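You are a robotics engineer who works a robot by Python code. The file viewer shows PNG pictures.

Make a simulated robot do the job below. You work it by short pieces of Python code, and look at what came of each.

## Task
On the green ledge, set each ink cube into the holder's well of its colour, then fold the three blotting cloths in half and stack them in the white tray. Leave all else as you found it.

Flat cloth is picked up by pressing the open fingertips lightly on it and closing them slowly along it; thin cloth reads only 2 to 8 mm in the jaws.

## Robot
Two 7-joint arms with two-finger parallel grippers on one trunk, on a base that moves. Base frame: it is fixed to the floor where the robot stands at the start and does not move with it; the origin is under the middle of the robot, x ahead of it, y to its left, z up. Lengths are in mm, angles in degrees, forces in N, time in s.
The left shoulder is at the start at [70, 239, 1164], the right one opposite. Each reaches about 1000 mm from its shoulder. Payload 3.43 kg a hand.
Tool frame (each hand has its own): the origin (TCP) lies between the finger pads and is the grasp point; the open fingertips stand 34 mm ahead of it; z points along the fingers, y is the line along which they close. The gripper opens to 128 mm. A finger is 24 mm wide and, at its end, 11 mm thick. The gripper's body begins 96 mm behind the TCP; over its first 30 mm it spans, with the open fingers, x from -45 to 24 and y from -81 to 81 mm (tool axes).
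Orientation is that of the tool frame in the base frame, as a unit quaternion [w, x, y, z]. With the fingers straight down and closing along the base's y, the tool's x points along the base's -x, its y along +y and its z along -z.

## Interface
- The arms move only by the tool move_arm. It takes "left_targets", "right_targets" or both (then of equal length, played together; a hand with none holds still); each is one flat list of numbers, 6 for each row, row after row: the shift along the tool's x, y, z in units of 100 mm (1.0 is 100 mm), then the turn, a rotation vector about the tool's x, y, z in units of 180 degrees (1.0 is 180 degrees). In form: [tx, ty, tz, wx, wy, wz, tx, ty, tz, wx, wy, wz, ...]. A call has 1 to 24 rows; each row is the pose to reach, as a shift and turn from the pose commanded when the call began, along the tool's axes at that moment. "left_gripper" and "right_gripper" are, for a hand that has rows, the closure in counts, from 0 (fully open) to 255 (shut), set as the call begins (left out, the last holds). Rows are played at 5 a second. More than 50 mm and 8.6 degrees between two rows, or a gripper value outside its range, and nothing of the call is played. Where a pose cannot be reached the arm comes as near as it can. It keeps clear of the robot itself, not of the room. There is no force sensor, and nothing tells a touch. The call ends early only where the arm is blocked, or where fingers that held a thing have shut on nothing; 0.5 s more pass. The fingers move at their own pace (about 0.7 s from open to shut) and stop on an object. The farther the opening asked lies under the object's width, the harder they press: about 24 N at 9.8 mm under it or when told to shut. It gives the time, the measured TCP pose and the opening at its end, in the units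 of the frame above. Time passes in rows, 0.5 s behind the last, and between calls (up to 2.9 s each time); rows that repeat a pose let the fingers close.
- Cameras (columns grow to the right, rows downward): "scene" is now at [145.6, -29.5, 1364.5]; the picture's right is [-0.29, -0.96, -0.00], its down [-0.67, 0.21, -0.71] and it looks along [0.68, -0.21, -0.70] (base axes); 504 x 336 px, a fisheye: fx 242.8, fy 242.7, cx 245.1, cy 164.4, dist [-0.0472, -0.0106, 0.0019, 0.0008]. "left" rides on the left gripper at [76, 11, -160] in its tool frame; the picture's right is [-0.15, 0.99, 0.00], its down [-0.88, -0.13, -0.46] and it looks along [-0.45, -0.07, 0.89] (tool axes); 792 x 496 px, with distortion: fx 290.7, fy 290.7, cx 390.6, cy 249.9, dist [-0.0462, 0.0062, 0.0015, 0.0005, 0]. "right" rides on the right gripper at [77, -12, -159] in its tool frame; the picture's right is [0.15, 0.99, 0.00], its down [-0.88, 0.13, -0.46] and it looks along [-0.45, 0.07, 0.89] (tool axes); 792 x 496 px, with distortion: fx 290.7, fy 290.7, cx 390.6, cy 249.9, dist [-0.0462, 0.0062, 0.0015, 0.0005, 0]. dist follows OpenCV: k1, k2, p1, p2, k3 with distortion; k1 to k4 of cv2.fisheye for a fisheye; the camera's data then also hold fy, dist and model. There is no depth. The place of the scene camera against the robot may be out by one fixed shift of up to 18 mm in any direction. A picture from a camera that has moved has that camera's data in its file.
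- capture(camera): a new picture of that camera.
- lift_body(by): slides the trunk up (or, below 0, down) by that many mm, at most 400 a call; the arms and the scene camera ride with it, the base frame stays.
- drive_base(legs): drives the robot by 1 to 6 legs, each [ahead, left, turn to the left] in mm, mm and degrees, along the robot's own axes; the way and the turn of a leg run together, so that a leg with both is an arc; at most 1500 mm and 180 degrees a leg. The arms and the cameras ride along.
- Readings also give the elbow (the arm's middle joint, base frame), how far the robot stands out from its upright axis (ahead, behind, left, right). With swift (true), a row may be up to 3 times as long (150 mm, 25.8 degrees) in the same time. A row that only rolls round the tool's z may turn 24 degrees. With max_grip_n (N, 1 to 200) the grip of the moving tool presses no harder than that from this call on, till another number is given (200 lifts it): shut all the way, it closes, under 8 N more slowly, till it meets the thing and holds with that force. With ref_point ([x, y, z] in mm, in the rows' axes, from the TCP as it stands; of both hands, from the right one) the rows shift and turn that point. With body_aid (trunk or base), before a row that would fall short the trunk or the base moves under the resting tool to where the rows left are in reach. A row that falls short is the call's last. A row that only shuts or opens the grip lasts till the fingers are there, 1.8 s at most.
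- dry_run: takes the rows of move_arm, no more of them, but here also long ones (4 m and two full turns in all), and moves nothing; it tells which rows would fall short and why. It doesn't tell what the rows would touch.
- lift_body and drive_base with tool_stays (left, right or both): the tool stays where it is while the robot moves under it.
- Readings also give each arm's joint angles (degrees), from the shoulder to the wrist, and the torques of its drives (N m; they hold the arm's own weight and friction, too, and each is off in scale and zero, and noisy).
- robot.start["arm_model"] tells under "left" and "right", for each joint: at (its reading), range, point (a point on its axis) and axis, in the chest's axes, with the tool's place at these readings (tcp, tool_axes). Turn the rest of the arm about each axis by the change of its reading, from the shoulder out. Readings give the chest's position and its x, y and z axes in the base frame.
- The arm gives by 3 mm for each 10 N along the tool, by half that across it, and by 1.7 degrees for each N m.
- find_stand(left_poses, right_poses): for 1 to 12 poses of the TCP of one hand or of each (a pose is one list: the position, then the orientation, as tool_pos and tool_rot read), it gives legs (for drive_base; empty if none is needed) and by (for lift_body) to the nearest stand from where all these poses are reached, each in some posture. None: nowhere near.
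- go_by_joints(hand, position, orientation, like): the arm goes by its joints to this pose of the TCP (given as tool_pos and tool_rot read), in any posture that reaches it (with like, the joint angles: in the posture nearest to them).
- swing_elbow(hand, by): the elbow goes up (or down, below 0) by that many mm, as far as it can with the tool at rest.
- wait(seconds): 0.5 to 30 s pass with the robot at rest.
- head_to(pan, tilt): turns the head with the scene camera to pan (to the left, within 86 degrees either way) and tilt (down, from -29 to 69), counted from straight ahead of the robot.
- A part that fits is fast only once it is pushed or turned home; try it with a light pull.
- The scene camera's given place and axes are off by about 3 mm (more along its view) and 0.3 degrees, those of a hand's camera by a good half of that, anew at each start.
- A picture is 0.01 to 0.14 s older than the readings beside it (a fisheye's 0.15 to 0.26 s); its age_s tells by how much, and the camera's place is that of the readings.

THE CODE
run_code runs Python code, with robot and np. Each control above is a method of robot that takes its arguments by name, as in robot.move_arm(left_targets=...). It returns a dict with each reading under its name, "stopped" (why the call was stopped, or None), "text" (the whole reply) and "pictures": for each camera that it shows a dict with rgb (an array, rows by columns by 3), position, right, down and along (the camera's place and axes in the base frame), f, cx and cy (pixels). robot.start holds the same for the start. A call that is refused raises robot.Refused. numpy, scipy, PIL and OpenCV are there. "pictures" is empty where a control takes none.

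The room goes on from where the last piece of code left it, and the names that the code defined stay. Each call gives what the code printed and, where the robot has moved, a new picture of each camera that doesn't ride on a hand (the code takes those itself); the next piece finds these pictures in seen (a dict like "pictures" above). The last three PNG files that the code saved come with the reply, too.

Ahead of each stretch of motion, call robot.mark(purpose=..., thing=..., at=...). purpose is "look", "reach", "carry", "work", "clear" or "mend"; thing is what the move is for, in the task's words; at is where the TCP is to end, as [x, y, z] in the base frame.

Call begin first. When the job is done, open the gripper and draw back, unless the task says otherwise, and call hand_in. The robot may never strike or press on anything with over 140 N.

Request:
begin()

```text
The code runs in /workdir/runs/start0.
time_s: 0.0
left_tool_pos: [572.6, 86.1, 1088.8]
left_tool_rot: [-0.001, 0.0, 1.0, 0.0]
left_width: 128.0
left_joint angles: [105.6, 26.4, -86.4, 100.1, -74.3, 97.7, -104.8]
left_joint torques: [25.88, -0.2, 9.28, -2.37, 0.11, -0.17, -0.01]
left_elbow: [453.0, 401.0, 1273.0]
right_tool_pos: [449.4, -407.4, 999.9]
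right_tool_rot: [-0.001, 0.0, 1.0, 0.0]
right_width: 128.0
right_joint angles: [99.3, 74.9, -87.6, 125.3, -81.5, 97.8, -129.0]
right_joint torques: [13.35, -3.73, 7.1, -1.26, 0.01, -0.01, -0.07]
right_elbow: [211.0, -645.0, 1188.0]
trunk travel left (down, up): [-644.0, 296.0]
robot x, y, heading: [4.5, -2.1, 0.2]
stands out: [620.0, 300.0, 470.0, 720.0]
chest position: [4.3, -1.5, 1163.2]
chest axes: [[1.0, 0.0, -0.0037], [0.0, 1.0, 0.0013], [0.0037, -0.0013, 1.0]]
head pan, tilt: [-17.0, 44.3]
at 0 s; pictures: scene
```

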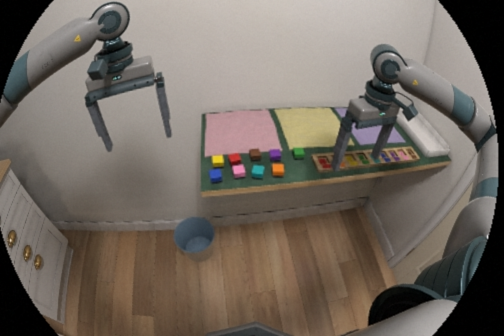

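```python
import cv2, pprint
from PIL import Image
print(robot.start.keys())
for k,v in robot.start.items():
    if k not in('pictures',): print(k, v)
P={}
for c in ['scene','left','right']:
    r=robot.capture(camera=c)
    print(r['text'])
    P[c]=r['pictures'][c]
    print({k:v for k,v in P[c].items() if k!='rgb'})
Image.fromarray(P['scene']['rgb']).resize((1512,1008),Image.LANCZOS).save('s.png')
Image.fromarray(P['left']['rgb']).resize((1584,992),Image.LANCZOS).save('l.png')
Image.fromarray(P['right']['rgb']).resize((1584,992),Image.LANCZOS).save('r.png')
```

```text
dict_keys(['stopped', 'text', 'time_s', 'left_tool_pos', 'left_tool_rot', 'left_width', 'left_joint angles', 'left_joint torques', 'left_elbow', 'right_tool_pos', 'right_tool_rot', 'right_width', 'right_joint angles', 'right_joint torques', 'right_elbow', 'trunk travel left (down, up)', 'robot x, y, heading', 'stands out', 'chest position', 'chest axes', 'head pan, tilt', 'pictures', 'arm_model'])
stopped None
text time_s: 0.0
left_tool_pos: [572.6, 86.1, 1088.8]
left_tool_rot: [-0.001, 0.0, 1.0, 0.0]
left_width: 128.0
left_joint angles: [105.6, 26.4, -86.4, 100.1, -74.3, 97.7, -104.8]
left_joint torques: [25.88, -0.2, 9.28, -2.37, 0.11, -0.17, -0.01]
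left_elbow: [453.0, 401.0, 1273.0]
right_tool_pos: [449.4, -407.4, 999.9]
right_tool_rot: [-0.001, 0.0, 1.0, 0.0]
right_width: 128.0
right_joint angles: [99.3, 74.9, -87.6, 125.3, -81.5, 97.8, -129.0]
right_joint torques: [13.35, -3.73, 7.1, -1.26, 0.01, -0.01, -0.07]
right_elbow: [211.0, -645.0, 1188.0]
trunk travel left (down, up): [-644.0, 296.0]
robot x, y, heading: [4.5, -2.1, 0.2]
stands out: [620.0, 300.0, 470.0, 720.0]
chest position: [4.3, -1.5, 1163.2]
chest axes: [[1.0, 0.0, -0.0037], [0.0, 1.0, 0.0013], [0.0037, -0.0013, 1.0]]
head pan, tilt: [-17.0, 44.3]
time_s 0.0
left_tool_pos [572.6, 86.1, 1088.8]
left_tool_rot [-0.001, 0.0, 1.0, 0.0]
left_width 128.0
left_joint angles [105.6, 26.4, -86.4, 100.1, -74.3, 97.7, -104.8]
left_joint torques [25.88, -0.2, 9.28, -2.37, 0.11, -0.17, -0.01]
left_elbow [453.0, 401.0, 1273.0]
right_tool_pos [449.4, -407.4, 999.9]
right_tool_rot [-0.001, 0.0, 1.0, 0.0]
right_width 128.0
right_joint angles [99.3, 74.9, -87.6, 125.3, -81.5, 97.8, -129.0]
right_joint torques [13.35, -3.73, 7.1, -1.26, 0.01, -0.01, -0.07]
right_elbow [211.0, -645.0, 1188.0]
trunk travel left (down, up) [-644.0, 296.0]
robot x, y, heading [4.5, -2.1, 0.2]
stands out [620.0, 300.0, 470.0, 720.0]
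chest position [4.3, -1.5, 1163.2]
chest axes [[1.0, 0.0, -0.0037], [0.0, 1.0, 0.0013], [0.0037, -0.0013, 1.0]]
head pan, tilt [-17.0, 44.3]
arm_model {'left': {'at': [105.64, 26.42, -86.39, 100.08, -74.33, 97.72, -104.83], 'range': [[-66.0, 170.0], [-23.0, 147.0], [-147.0, 147.0], [2.0, 144.0], [-164.0, 164.0], [-115.0, 115.0], [-172.0, 172.0]], 'point': [[65.7, 164.8, 0.4], [65.7, 240.9, 0.3], [176.4, 298.1, 31.7], [448.2, 402.5, 110.8], [505.4, 308.6, 134.5], [563.3, 89.3, 166.0], [563.6, 89.3, 111.0]], 'axis': [[0.0, -1.0, 0.0013], [-0.2731, 0.0012, 0.962], [-0.8615, -0.4453, -0.2441], [0.2996, -0.0576, -0.9523], [-0.2529, 0.9577, -0.1375], [0.9667, 0.256, 0.005], [-0.0056, 0.0018, 1.0]], 'slides': [False, False, False, False, False, False, False], 'tcp': [564.6, 88.9, -70.0], 'tool_axes': [[-1.0, 0.0, -0.0056], [0.0, 1.0, -0.0018], [0.0056, -0.0018, -1.0]]}, 'right': {'at': [99.26, 74.91, -87.62, 125.33, -81.54, 97.76, -128.96], 'range': [[-66.0, 170.0], [-23.0, 147.0], [-147.0, 147.0], [2.0, 144.0], [-164.0, 164.0], [-115.0, 115.0], [-172.0, 172.0]], 'point': [[65.7, -161.8, 0.8], [65.7, -238.0, 0.9], [98.7, -362.0, 6.6], [206.6, -643.1, 26.3], [298.2, -580.8, 46.0], [440.7, -404.4, 77.4], [441.0, -404.5, 22.4]], 'axis': [[0.0, -1.0, 0.0013], [0.1645, -0.0013, -0.9864], [0.2568, -0.9655, 0.0441], [-0.2038, -0.0095, 0.979], [0.6222, 0.7707, 0.1371], [-0.7776, 0.6287, -0.0055], [0.0056, -0.0018, -1.0]], 'slides': [False, False, False, False, False, False, False], 'tcp': [442.0, -404.9, -158.6], 'tool_axes': [[-1.0, -0.0001, -0.0056], [-0.0001, 1.0, -0.0018], [0.0056, -0.0018, -1.0]]}}
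taken
{'position': array([ 145.6,  -29.5, 1364.5]), 'right': array([-2.931e-01, -9.561e-01, -1.000e-04]), 'down': array([-0.6703,  0.2056, -0.713 ]), 'along': array([ 0.6817, -0.2089, -0.7011]), 'f': 242.8, 'cx': 245.1, 'cy': 164.4, 'fy': 242.7, 'dist': array([-0.0472, -0.0106,  0.0019,  0.0008]), 'model': 'fisheye', 'age_s': 0.18}
taken
{'position': array([ 497.2,   97.2, 1248.8]), 'right': array([0.1451, 0.9894, 0.001 ]), 'down': array([ 0.8807, -0.1297,  0.4555]), 'along': array([ 0.4507, -0.0652, -0.8903]), 'f': 290.7, 'cx': 390.6, 'cy': 249.9, 'fy': 290.7, 'dist': array([-0.0462,  0.0062,  0.0015,  0.0005,  0.    ]), 'model': 'radial', 'age_s': 0.038}
taken
{'position': array([ 372.8, -419.1, 1159.1]), 'right': array([-1.477e-01,  9.890e-01,  7.000e-04]), 'down': array([0.8805, 0.1312, 0.4556]), 'along': array([ 0.4505,  0.068 , -0.8903]), 'f': 290.7, 'cx': 390.6, 'cy': 249.9, 'fy': 290.7, 'dist': array([-0.0462,  0.0062,  0.0015,  0.0005,  0.    ]), 'model': 'radial', 'age_s': 0.045}
at 0 s; pictures: s.png, l.png, r.png
```

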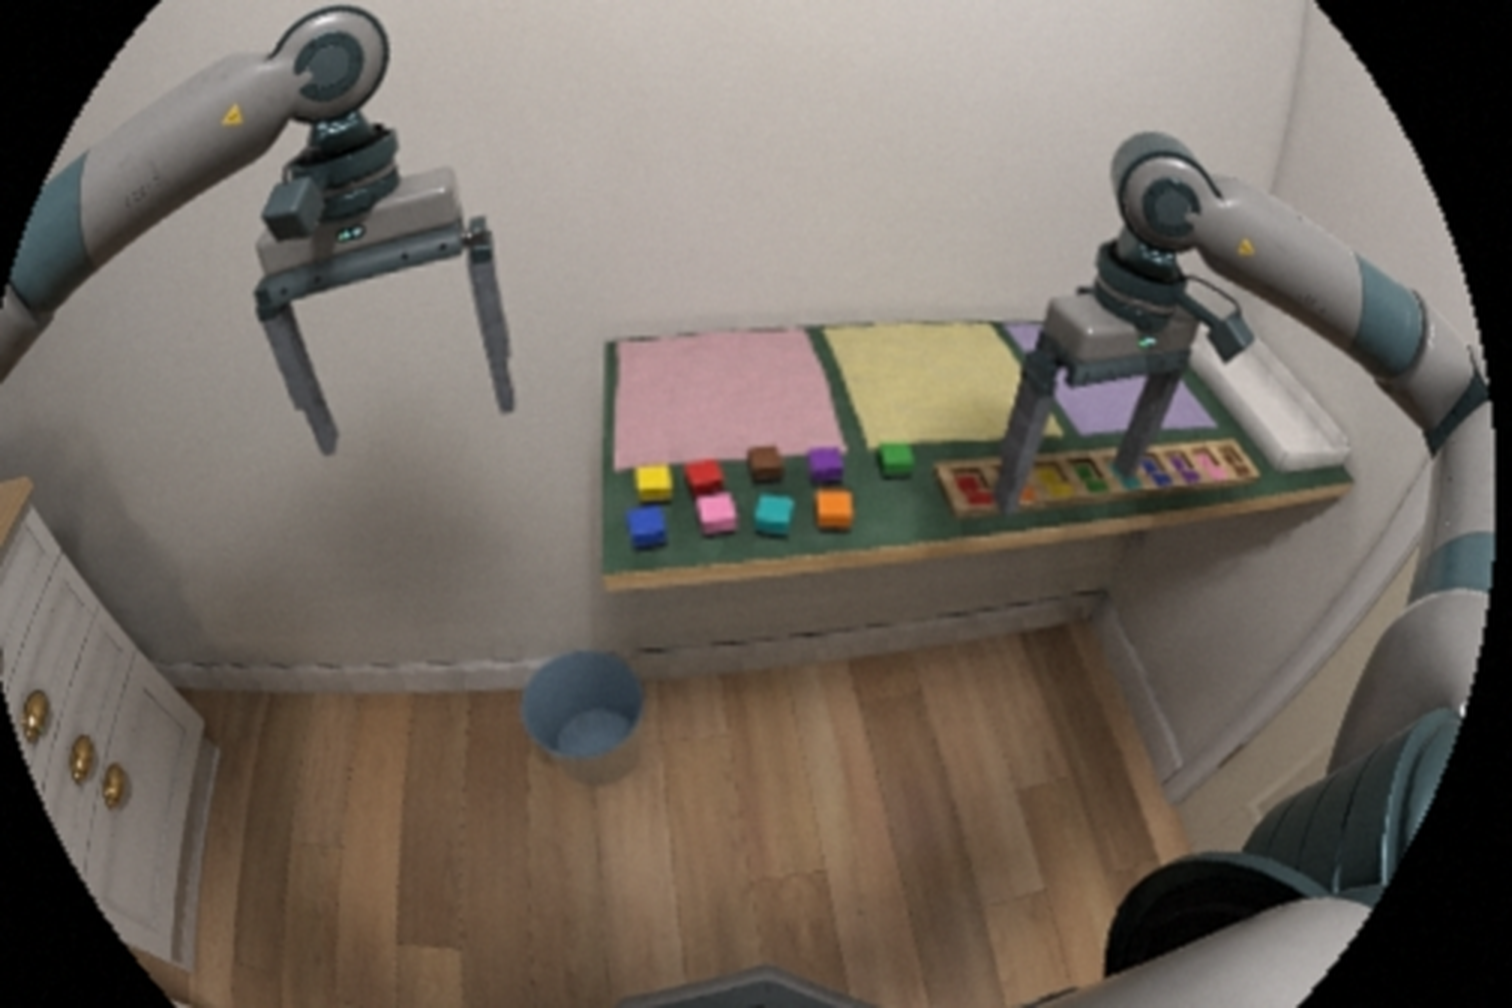

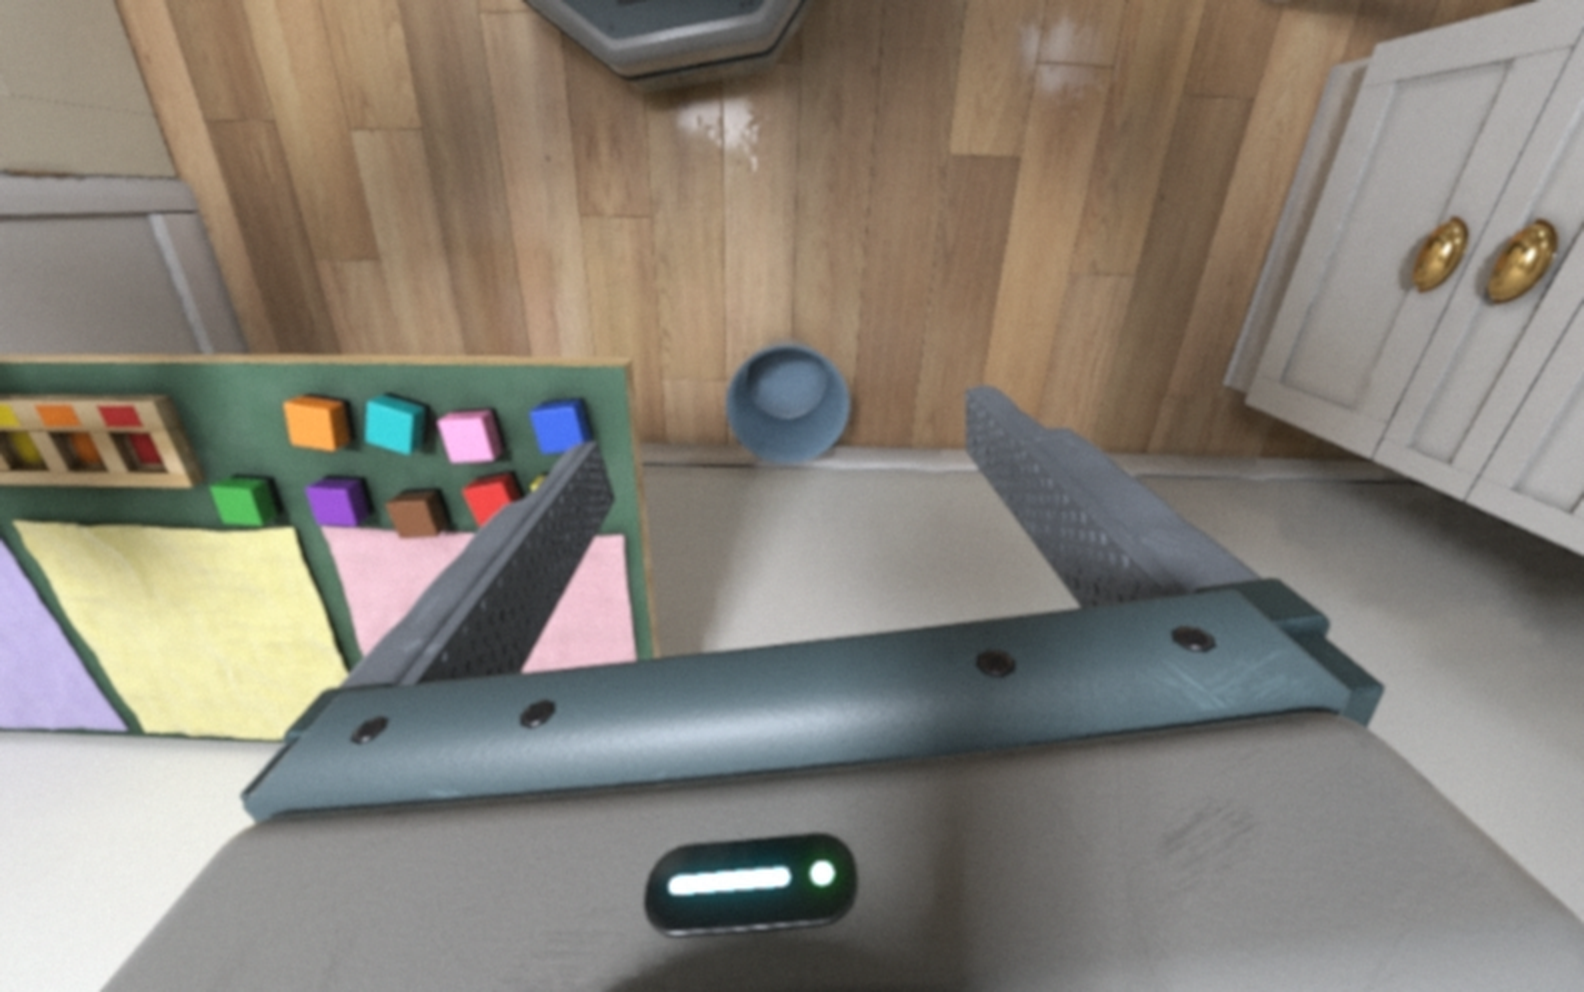

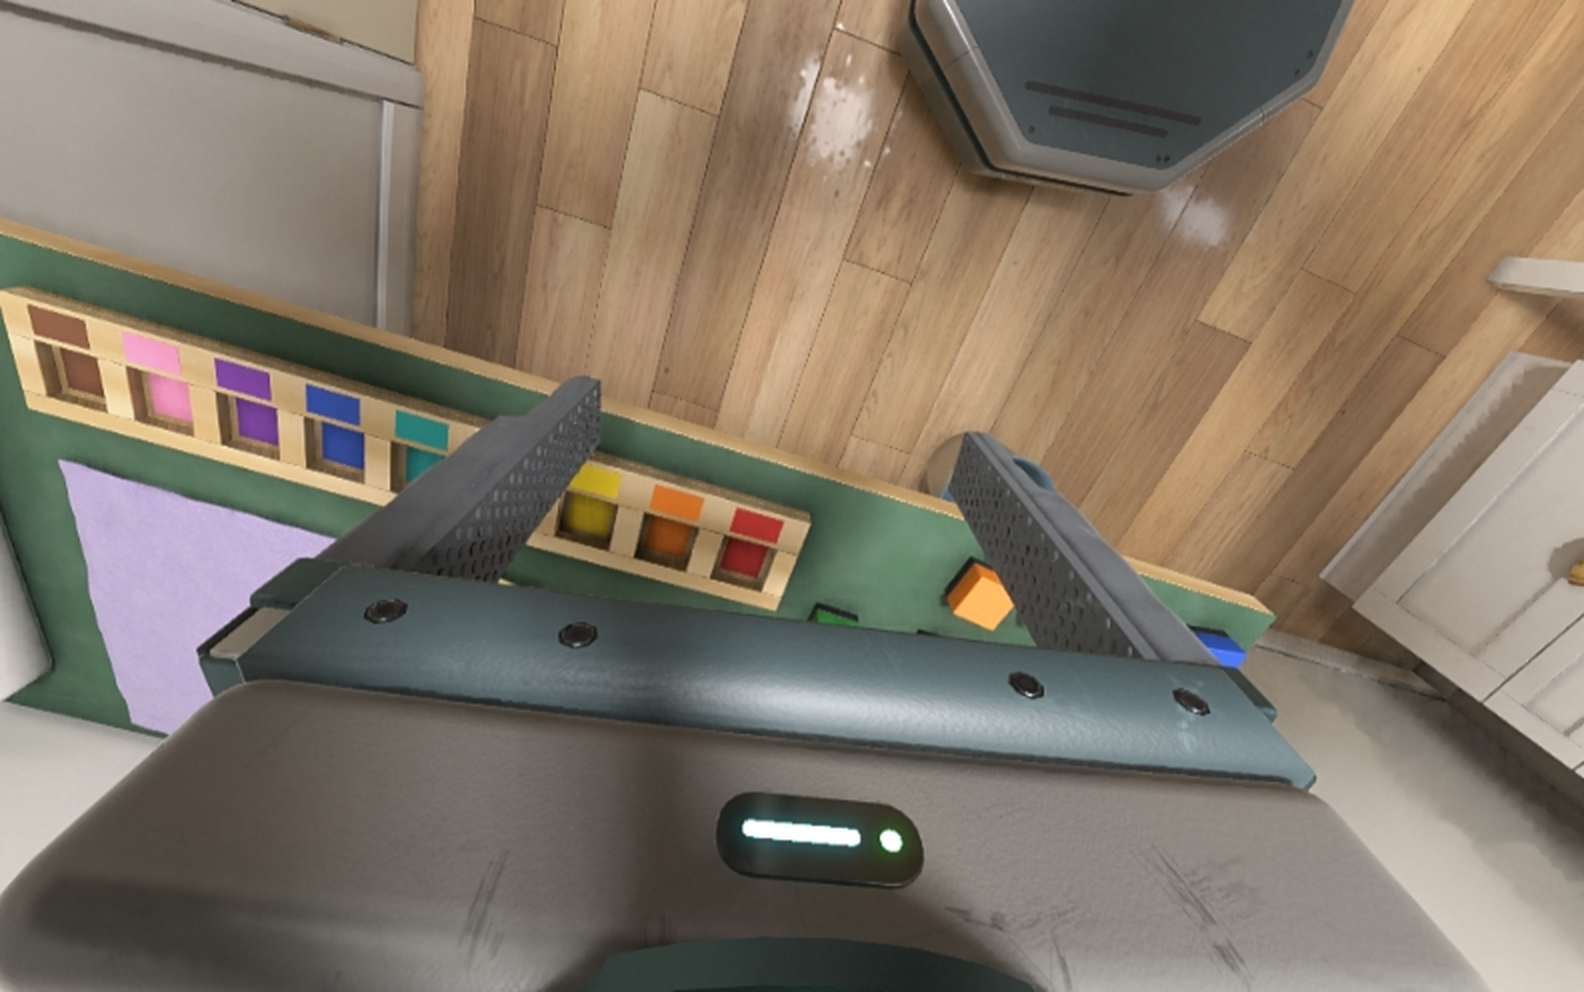

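```python
from scipy.spatial.transform import Rotation as Rot
from scipy.optimize import least_squares
np.set_printoptions(precision=2,suppress=True,linewidth=150)
def Kof(p): return np.array([[p['f'],0,p['cx']],[0,p.get('fy',p['f']),p['cy']],[0,0,1.]])
def Rof(p):
    R=np.stack([p['right'],p['down'],p['along']],1).astype(float)
    u,s,vt=np.linalg.svd(R); return u@vt
def rays(p,uv):
    uv=np.array(uv,float).reshape(-1,1,2)
    if p['model']=='fisheye': n=cv2.fisheye.undistortPoints(uv,Kof(p),np.array(p['dist'],float))
    else: n=cv2.undistortPointsIter(uv,Kof(p),np.array(p['dist'],float),None,None,(cv2.TERM_CRITERIA_COUNT|cv2.TERM_CRITERIA_EPS,100,1e-9))
    n=n.reshape(-1,2); d=np.c_[n,np.ones(len(n))]@Rof(p).T
    return d/np.linalg.norm(d,axis=1,keepdims=True)
def proj(p,X):
    X=np.array(X,float).reshape(-1,3); c=(X-p['position'])@Rof(p)
    if p['model']=='fisheye':
        r=np.hypot(c[:,0],c[:,1]); th=np.arctan2(r,c[:,2]); k=p['dist']
        td=th*(1+k[0]*th**2+k[1]*th**4+k[2]*th**6+k[3]*th**8); s=td/np.maximum(r,1e-9)
        return np.c_[p['cx']+p['f']*c[:,0]*s,p['cy']+p['fy']*c[:,1]*s]
    z=np.maximum(c[:,2],1e-3); x=c[:,0]/z;y=c[:,1]/z;r2=x*x+y*y;k1,k2,p1,p2,k3=p['dist']
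    g=1+k1*r2+k2*r2**2+k3*r2**3
    return np.c_[p['cx']+p['f']*(x*g+2*p1*x*y+p2*(r2+2*x*x)),p['cy']+p['fy']*(y*g+p1*(r2+2*y*y)+2*p2*x*y)]
def onz(p,uv,z):
    d=rays(p,uv); t=(z-p['position'][2])/d[:,2]; return p['position']+d*t[:,None]
def tri(obs):
    A=np.zeros((3,3));b=np.zeros(3);L=[]
    for p,uv in obs:
        d=rays(p,uv)[0];M=np.eye(3)-np.outer(d,d);A+=M;b+=M@p['position'];L.append((M,p['position']))
    X=np.linalg.solve(A,b);return X,[round(float(np.linalg.norm(M@(X-o))),1) for M,o in L]
def crop(p,x0,y0,x1,y1,s,fn,grid=10):
    im=cv2.resize(np.ascontiguousarray(p['rgb'][y0:y1,x0:x1]),None,fx=s,fy=s,interpolation=cv2.INTER_CUBIC)
    if grid:
        for x in range((x0//grid+1)*grid,x1,grid):
            X=int((x-x0+.5)*s); cv2.line(im,(X,0),(X,8),(255,255,0),1)
            if x%(2*grid)==0: cv2.putText(im,str(x),(X-12,22),0,.4,(255,255,0),1)
        for y in range((y0//grid+1)*grid,y1,grid):
            Y=int((y-y0+.5)*s); cv2.line(im,(0,Y),(8,Y),(255,255,0),1)
            if y%(2*grid)==0: cv2.putText(im,str(y),(10,Y+4),0,.4,(255,255,0),1)
    Image.fromarray(im).save(fn)
def s2(u,v,s=2): return ((u+.5)/s-.5,(v+.5)/s-.5)
print('corner',tri([(P['scene'],s2(604,574,3)),(P['left'],s2(630,363)),(P['right'],s2(1275,614))]))
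print('corner LR',tri([(P['left'],s2(630,363)),(P['right'],s2(1275,614))]))
print('orange',tri([(P['scene'],s2(834,503,3)),(P['left'],s2(310,424)),(P['right'],s2(982,597))]))
print('orange LR',tri([(P['left'],s2(310,424)),(P['right'],s2(982,597))]))
print('red label',tri([(P['left'],s2(120,416)),(P['right'],s2(757,526))]))
print('or label',tri([(P['left'],s2(57,416)),(P['right'],s2(677,502))]))
crop(P['scene'],190,90,470,210,6,'s.png')
crop(P['left'],0,170,340,380,5,'l.png')
crop(P['right'],0,110,420,380,4,'r.png')
```

```text
corner (array([580.74, -29.75, 838.76]), [9.7, 5.9, 6.9])
corner LR (array([579.64, -24.89, 831.68]), [2.4, 2.4])
orange (array([ 580.69, -260.3 ,  864.39]), [9.1, 3.2, 8.3])
orange LR (array([ 579.14, -259.35,  858.27]), [3.8, 3.8])
red label (array([ 550.79, -408.83,  853.4 ]), [3.5, 3.5])
or label (array([ 541.93, -458.23,  853.88]), [4.1, 4.1])
at 0 s; pictures: s.png, l.png, r.png
```

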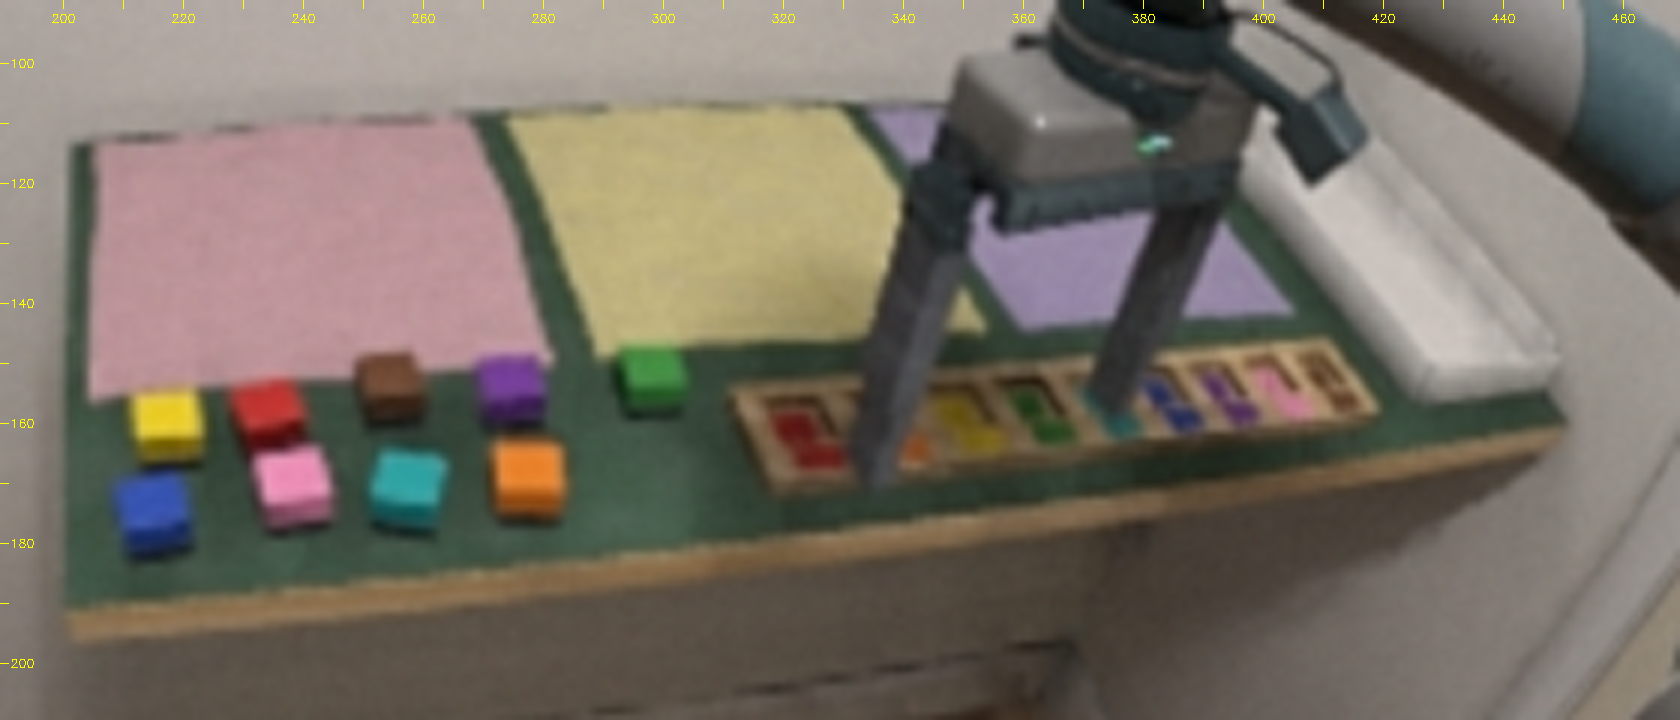

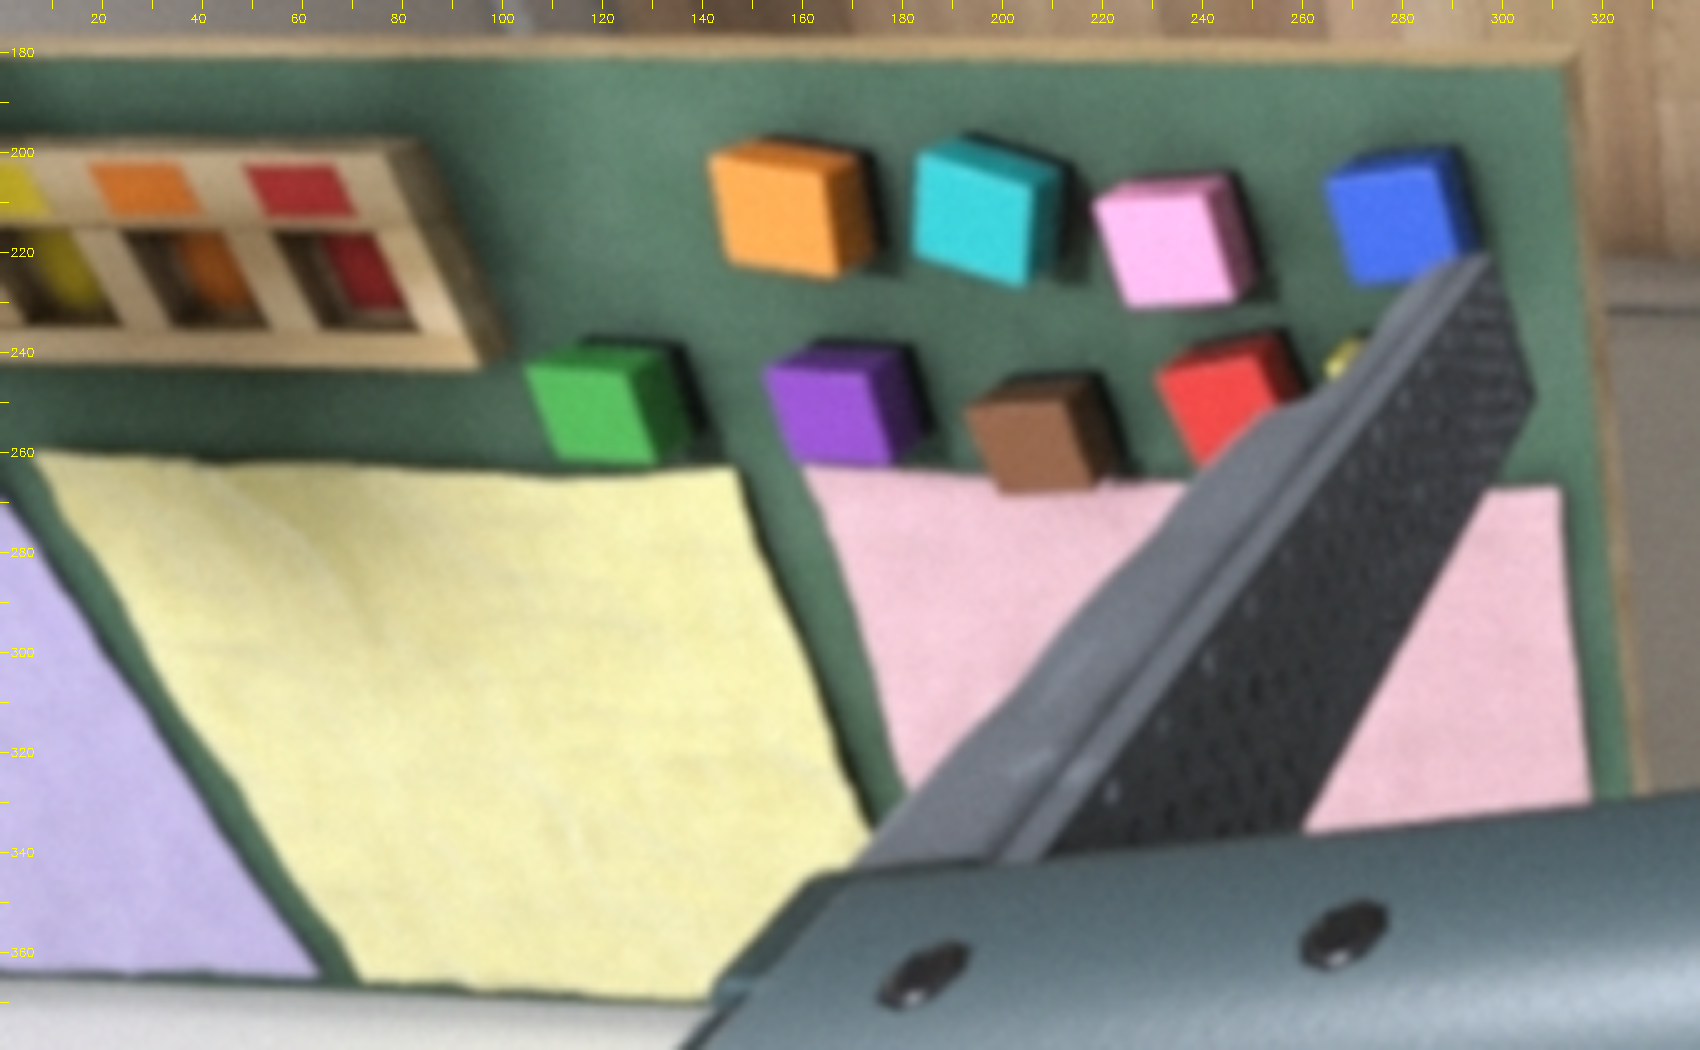

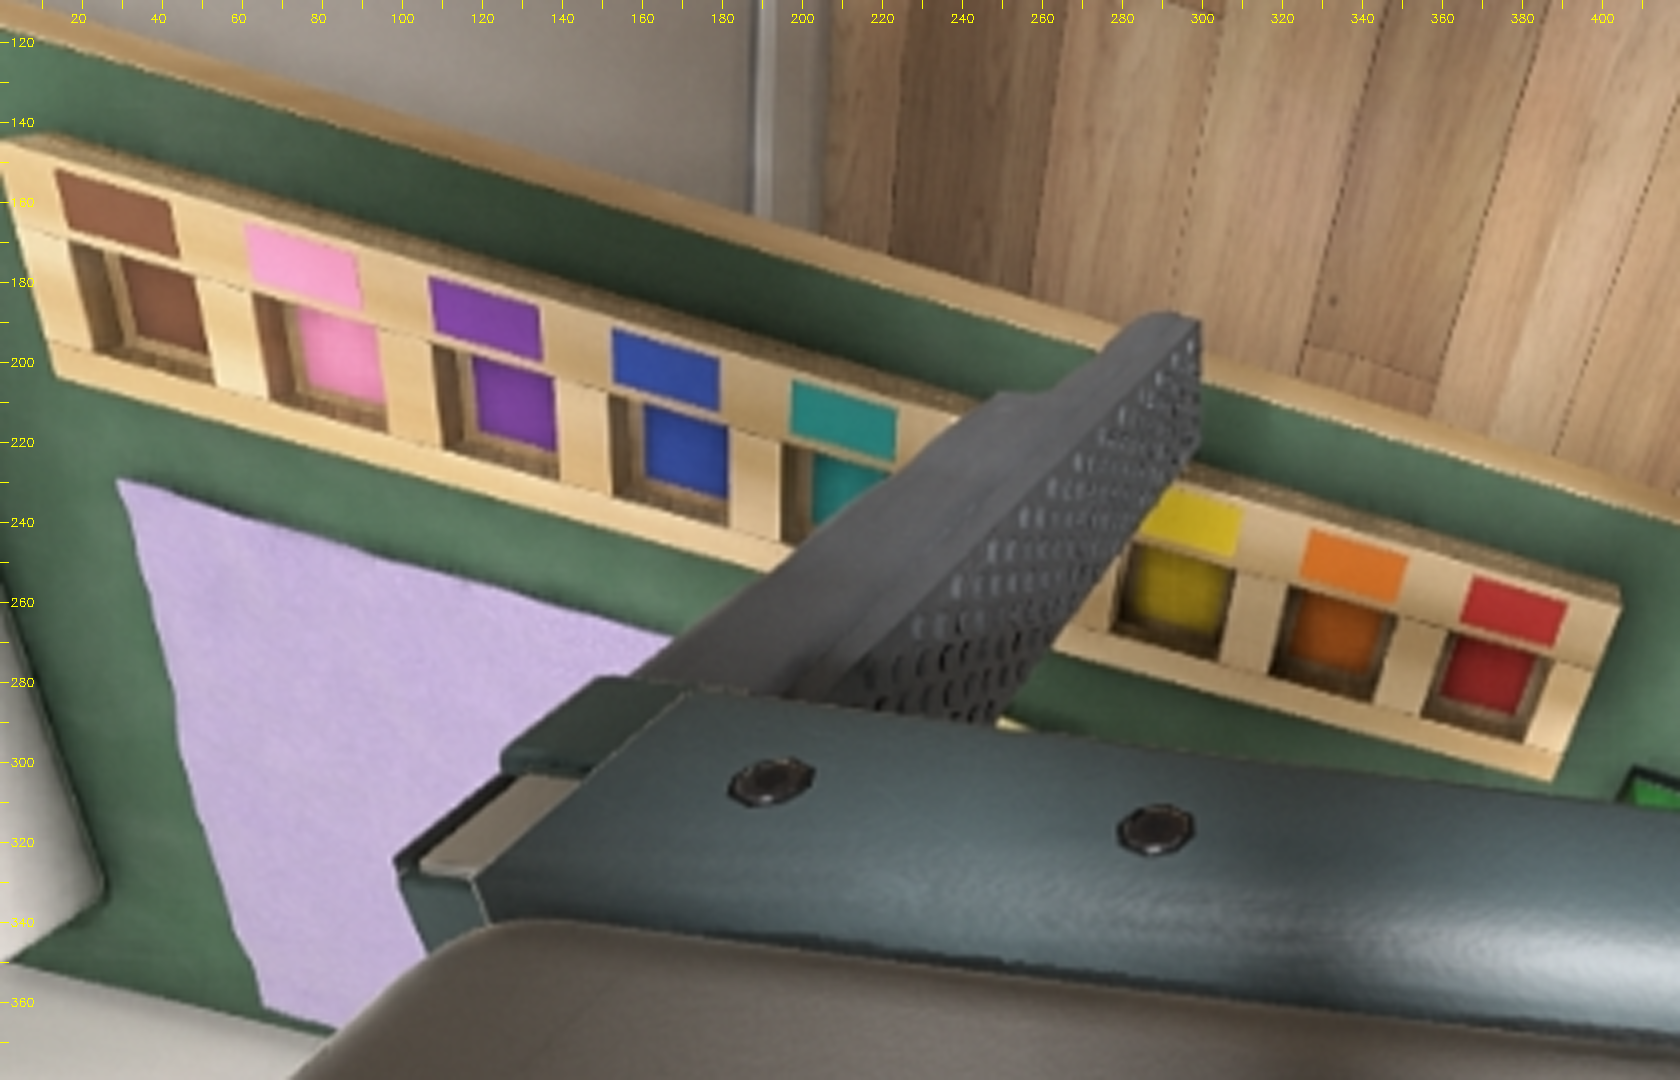

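```python
def ortho(p,z,x0,x1,y0,y1,s=1.5,grid=50,fn=None,T=None):
    # image: up=+x, left=+y
    W=int((y1-y0)*s);H=int((x1-x0)*s)
    yy=y1-(np.arange(W)+.5)/s; xx=x1-(np.arange(H)+.5)/s
    Y,X=np.meshgrid(yy,xx); pts=np.c_[X.ravel(),Y.ravel(),np.full(X.size,float(z))]
    if T is not None: pts=T(pts)
    uv=proj(p,pts).astype(np.float32)
    c=(pts-p['position'])@Rof(p)
    if p['model']!='fisheye':
        bad=(c[:,2]<1)|(np.hypot(c[:,0],c[:,1])>2.0*c[:,2]); uv[bad]=-10
    im=cv2.remap(np.ascontiguousarray(p['rgb']),uv[:,0].reshape(H,W),uv[:,1].reshape(H,W),cv2.INTER_CUBIC)
    if grid:
        ov=im.copy()
        for x in np.arange(np.ceil(x0/grid)*grid,x1,grid):
            r=int((x1-x)*s); cv2.line(ov,(0,r),(W,r),(255,255,255),1); cv2.putText(im,str(int(x)),(2,r-2),0,.4,(255,255,0),1);cv2.putText(ov,str(int(x)),(2,r-2),0,.4,(255,255,0),1)
        for y in np.arange(np.ceil(y0/grid)*grid,y1,grid):
            r=int((y1-y)*s); cv2.line(ov,(r,0),(r,H),(255,255,255),1); cv2.putText(im,str(int(y)),(r+2,12),0,.4,(255,255,0),1);cv2.putText(ov,str(int(y)),(r+2,12),0,.4,(255,255,0),1)
        im=cv2.addWeighted(im,.7,ov,.3,0)
    if fn: Image.fromarray(im).save(fn)
    return im
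for c in P: ortho(P[c],832,300,1050,-1200,50,1.3,fn=c[0]+'.png')
```

```text
at 0 s; pictures: s.png, l.png, r.png
```

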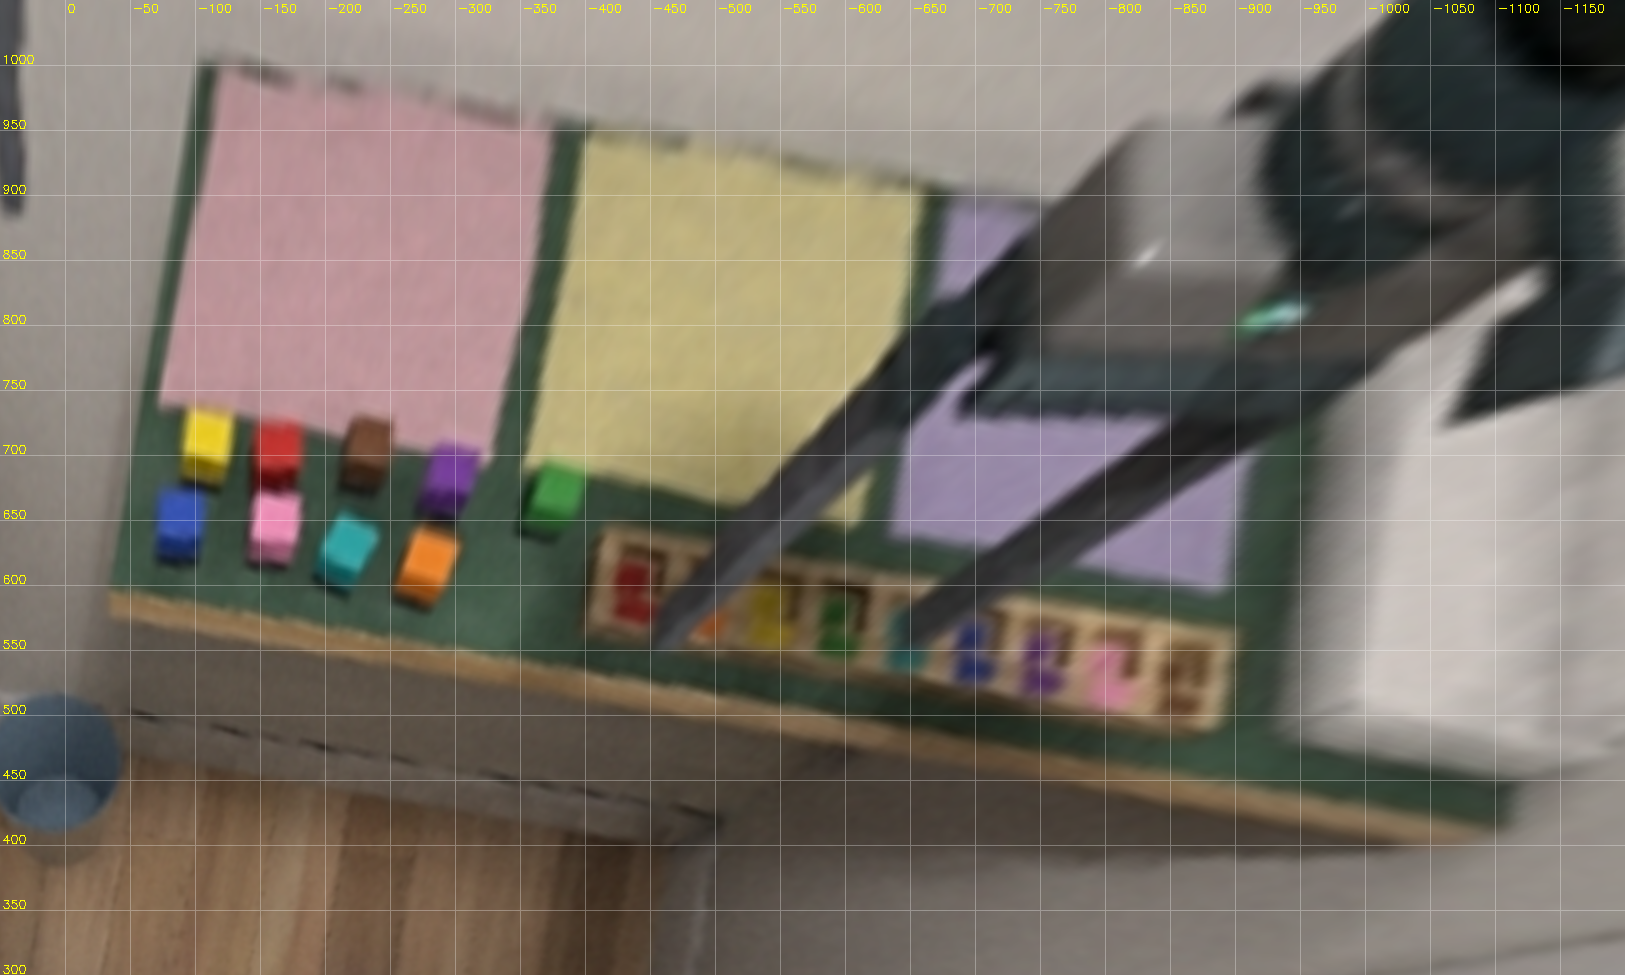

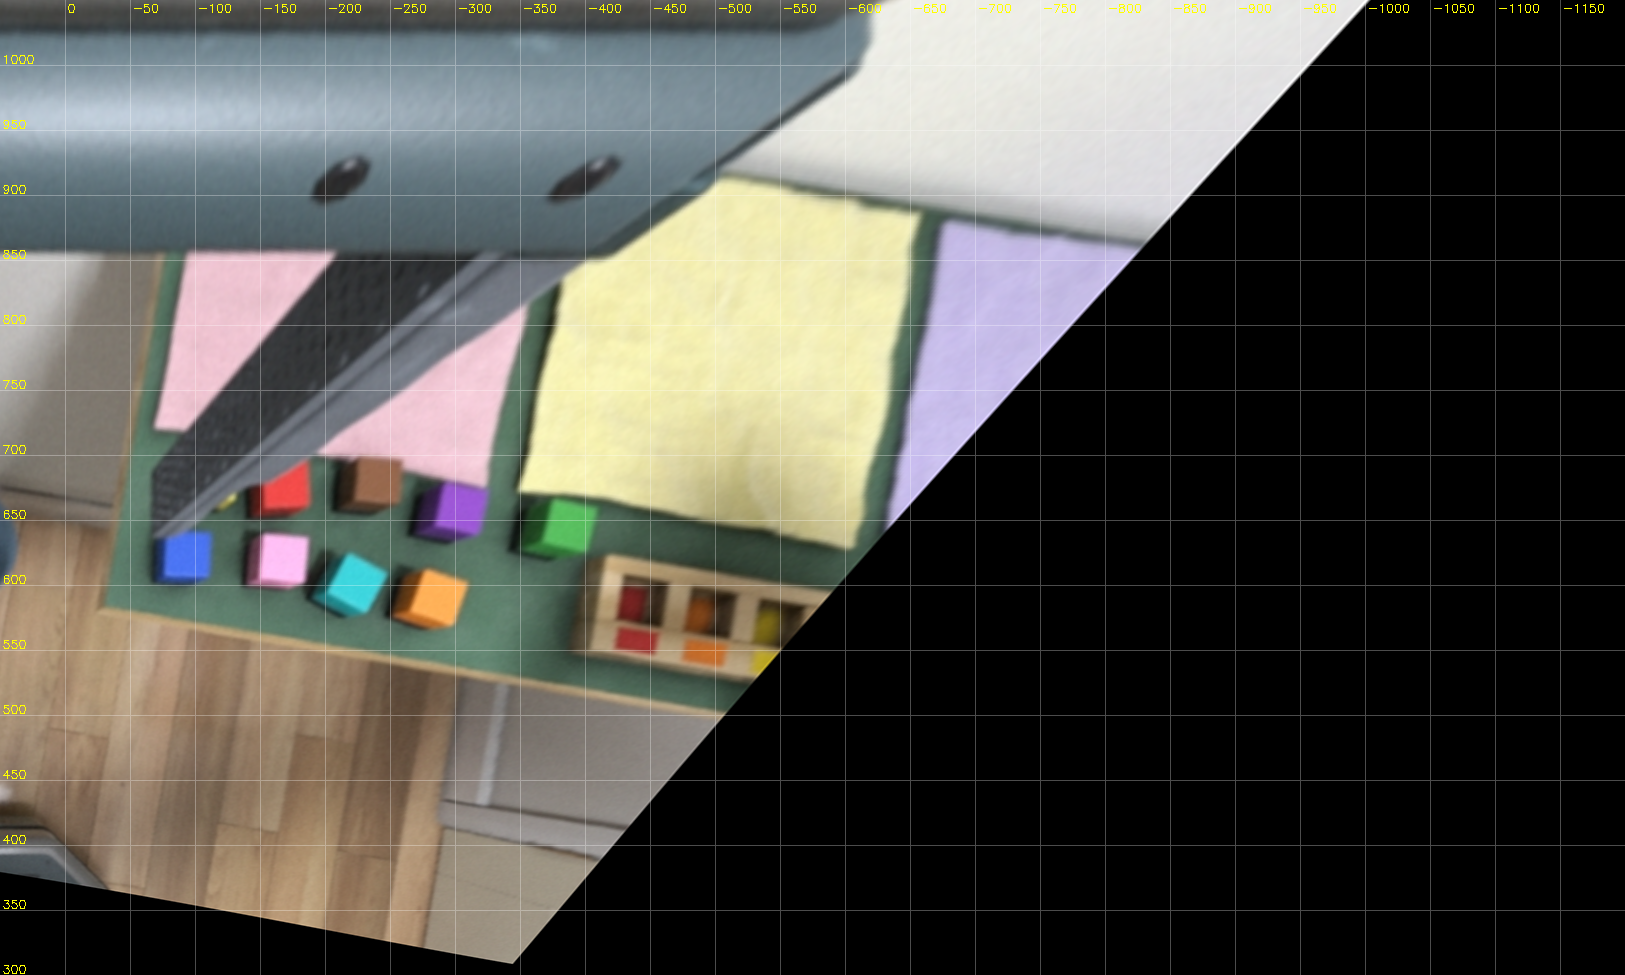

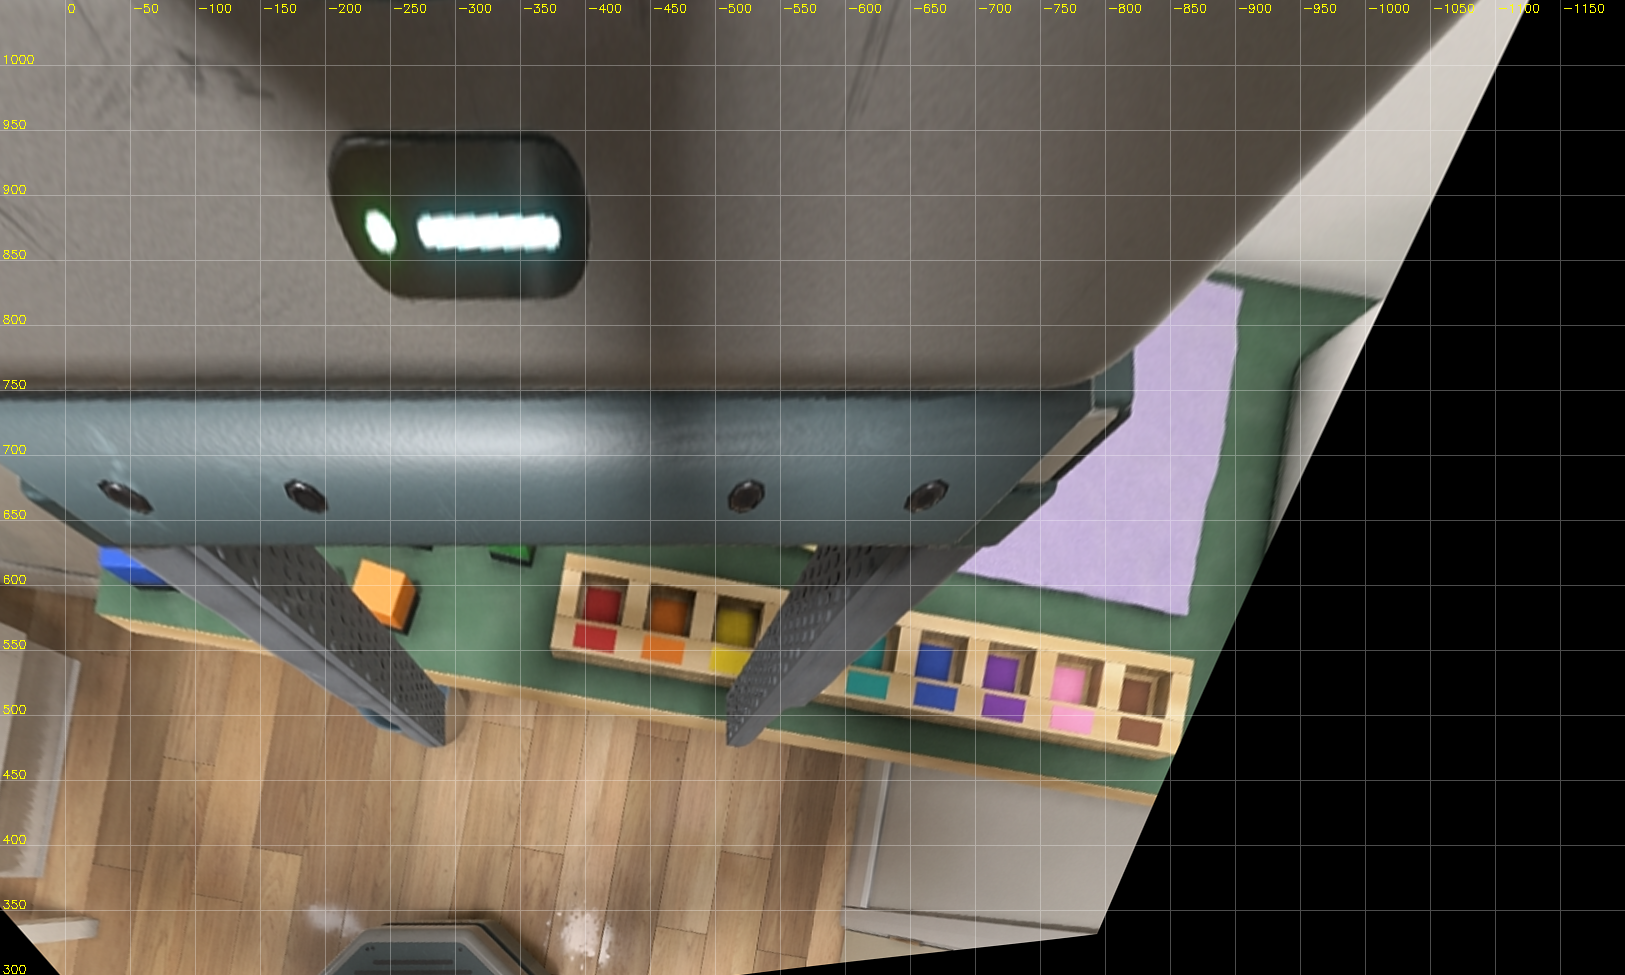

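```python
ortho(P['right'],852,450,650,-860,-200,2.6,grid=20,fn='r.png')
ortho(P['left'],858,530,730,-420,-30,4,grid=20,fn='l.png')
def q2R(q): return Rot.from_quat([q[1],q[2],q[3],q[0]]).as_matrix()
def R2q(R):
    q=Rot.from_matrix(R).as_quat(); return [q[3],q[0],q[1],q[2]]
R0=np.array([[-1,0,0],[0,1,0],[0,0,-1.]])
def Rz(a): return Rot.from_euler('z',a,degrees=True).as_matrix()
def Rdown(yaw): return Rz(yaw)@R0
def rowsfrom(p0,Rc,poses):
    out=[]
    for p,R in poses:
        out+=list(Rc.T@(np.array(p,float)-p0)/100)+list(Rot.from_matrix(Rc.T@R).as_rotvec()/np.pi)
    return [float(x) for x in out]
p0=np.array(robot.start['right_tool_pos']);Rc=q2R(robot.start['right_tool_rot'])
for yaw in (-9.5,80.5,-99.5):
    r=robot.dry_run(right_targets=rowsfrom(p0,Rc,[([620,-80,880],Rdown(yaw)),([520,-800,880],Rdown(yaw))]))
    print(yaw,r['text'],r.keys())
# floor/wall lines
print(onz(P['right'],[s2(418,110),s2(415,330),s2(420,10)],0))
print(onz(P['scene'],[s2(1070,622,3),s2(1170,800,3),s2(640,690,3),s2(200,692,3)],0))
```

```text
-9.5 right hand would fall short: row 2 (row 2: joint 7 at its end (1 is at the shoulder); short by 104.0 mm and 0.0 degrees; another posture of the arm reaches the last pose; with body_aid the robot looks for a place from which the rows are in reach) dict_keys(['stopped', 'text', 'right hand would fall short', 'pictures'])
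80.5 right hand would fall short: row 1, 2 (row 1: joint 7 at its end (1 is at the shoulder); short by 83.0 mm and 17.0 degrees; another posture of the arm reaches the last pose; with body_aid the robot looks for a place from which the rows are in reach) dict_keys(['stopped', 'text', 'right hand would fall short', 'pictures'])
-99.5 every row is in reach dict_keys(['stopped', 'text', 'every row is in reach', 'pictures'])
[[  305.66 -1059.86     0.  ]
 [  689.91 -1107.69     0.  ]
 [  161.43 -1042.83     0.  ]]
[[  801.29 -1090.83     0.  ]
 [  268.47 -1070.25     0.  ]
 [  957.17   -60.91     0.  ]
 [ 1176.91  1126.42     0.  ]]
at 0 s; pictures: scene, r.png, l.png
```

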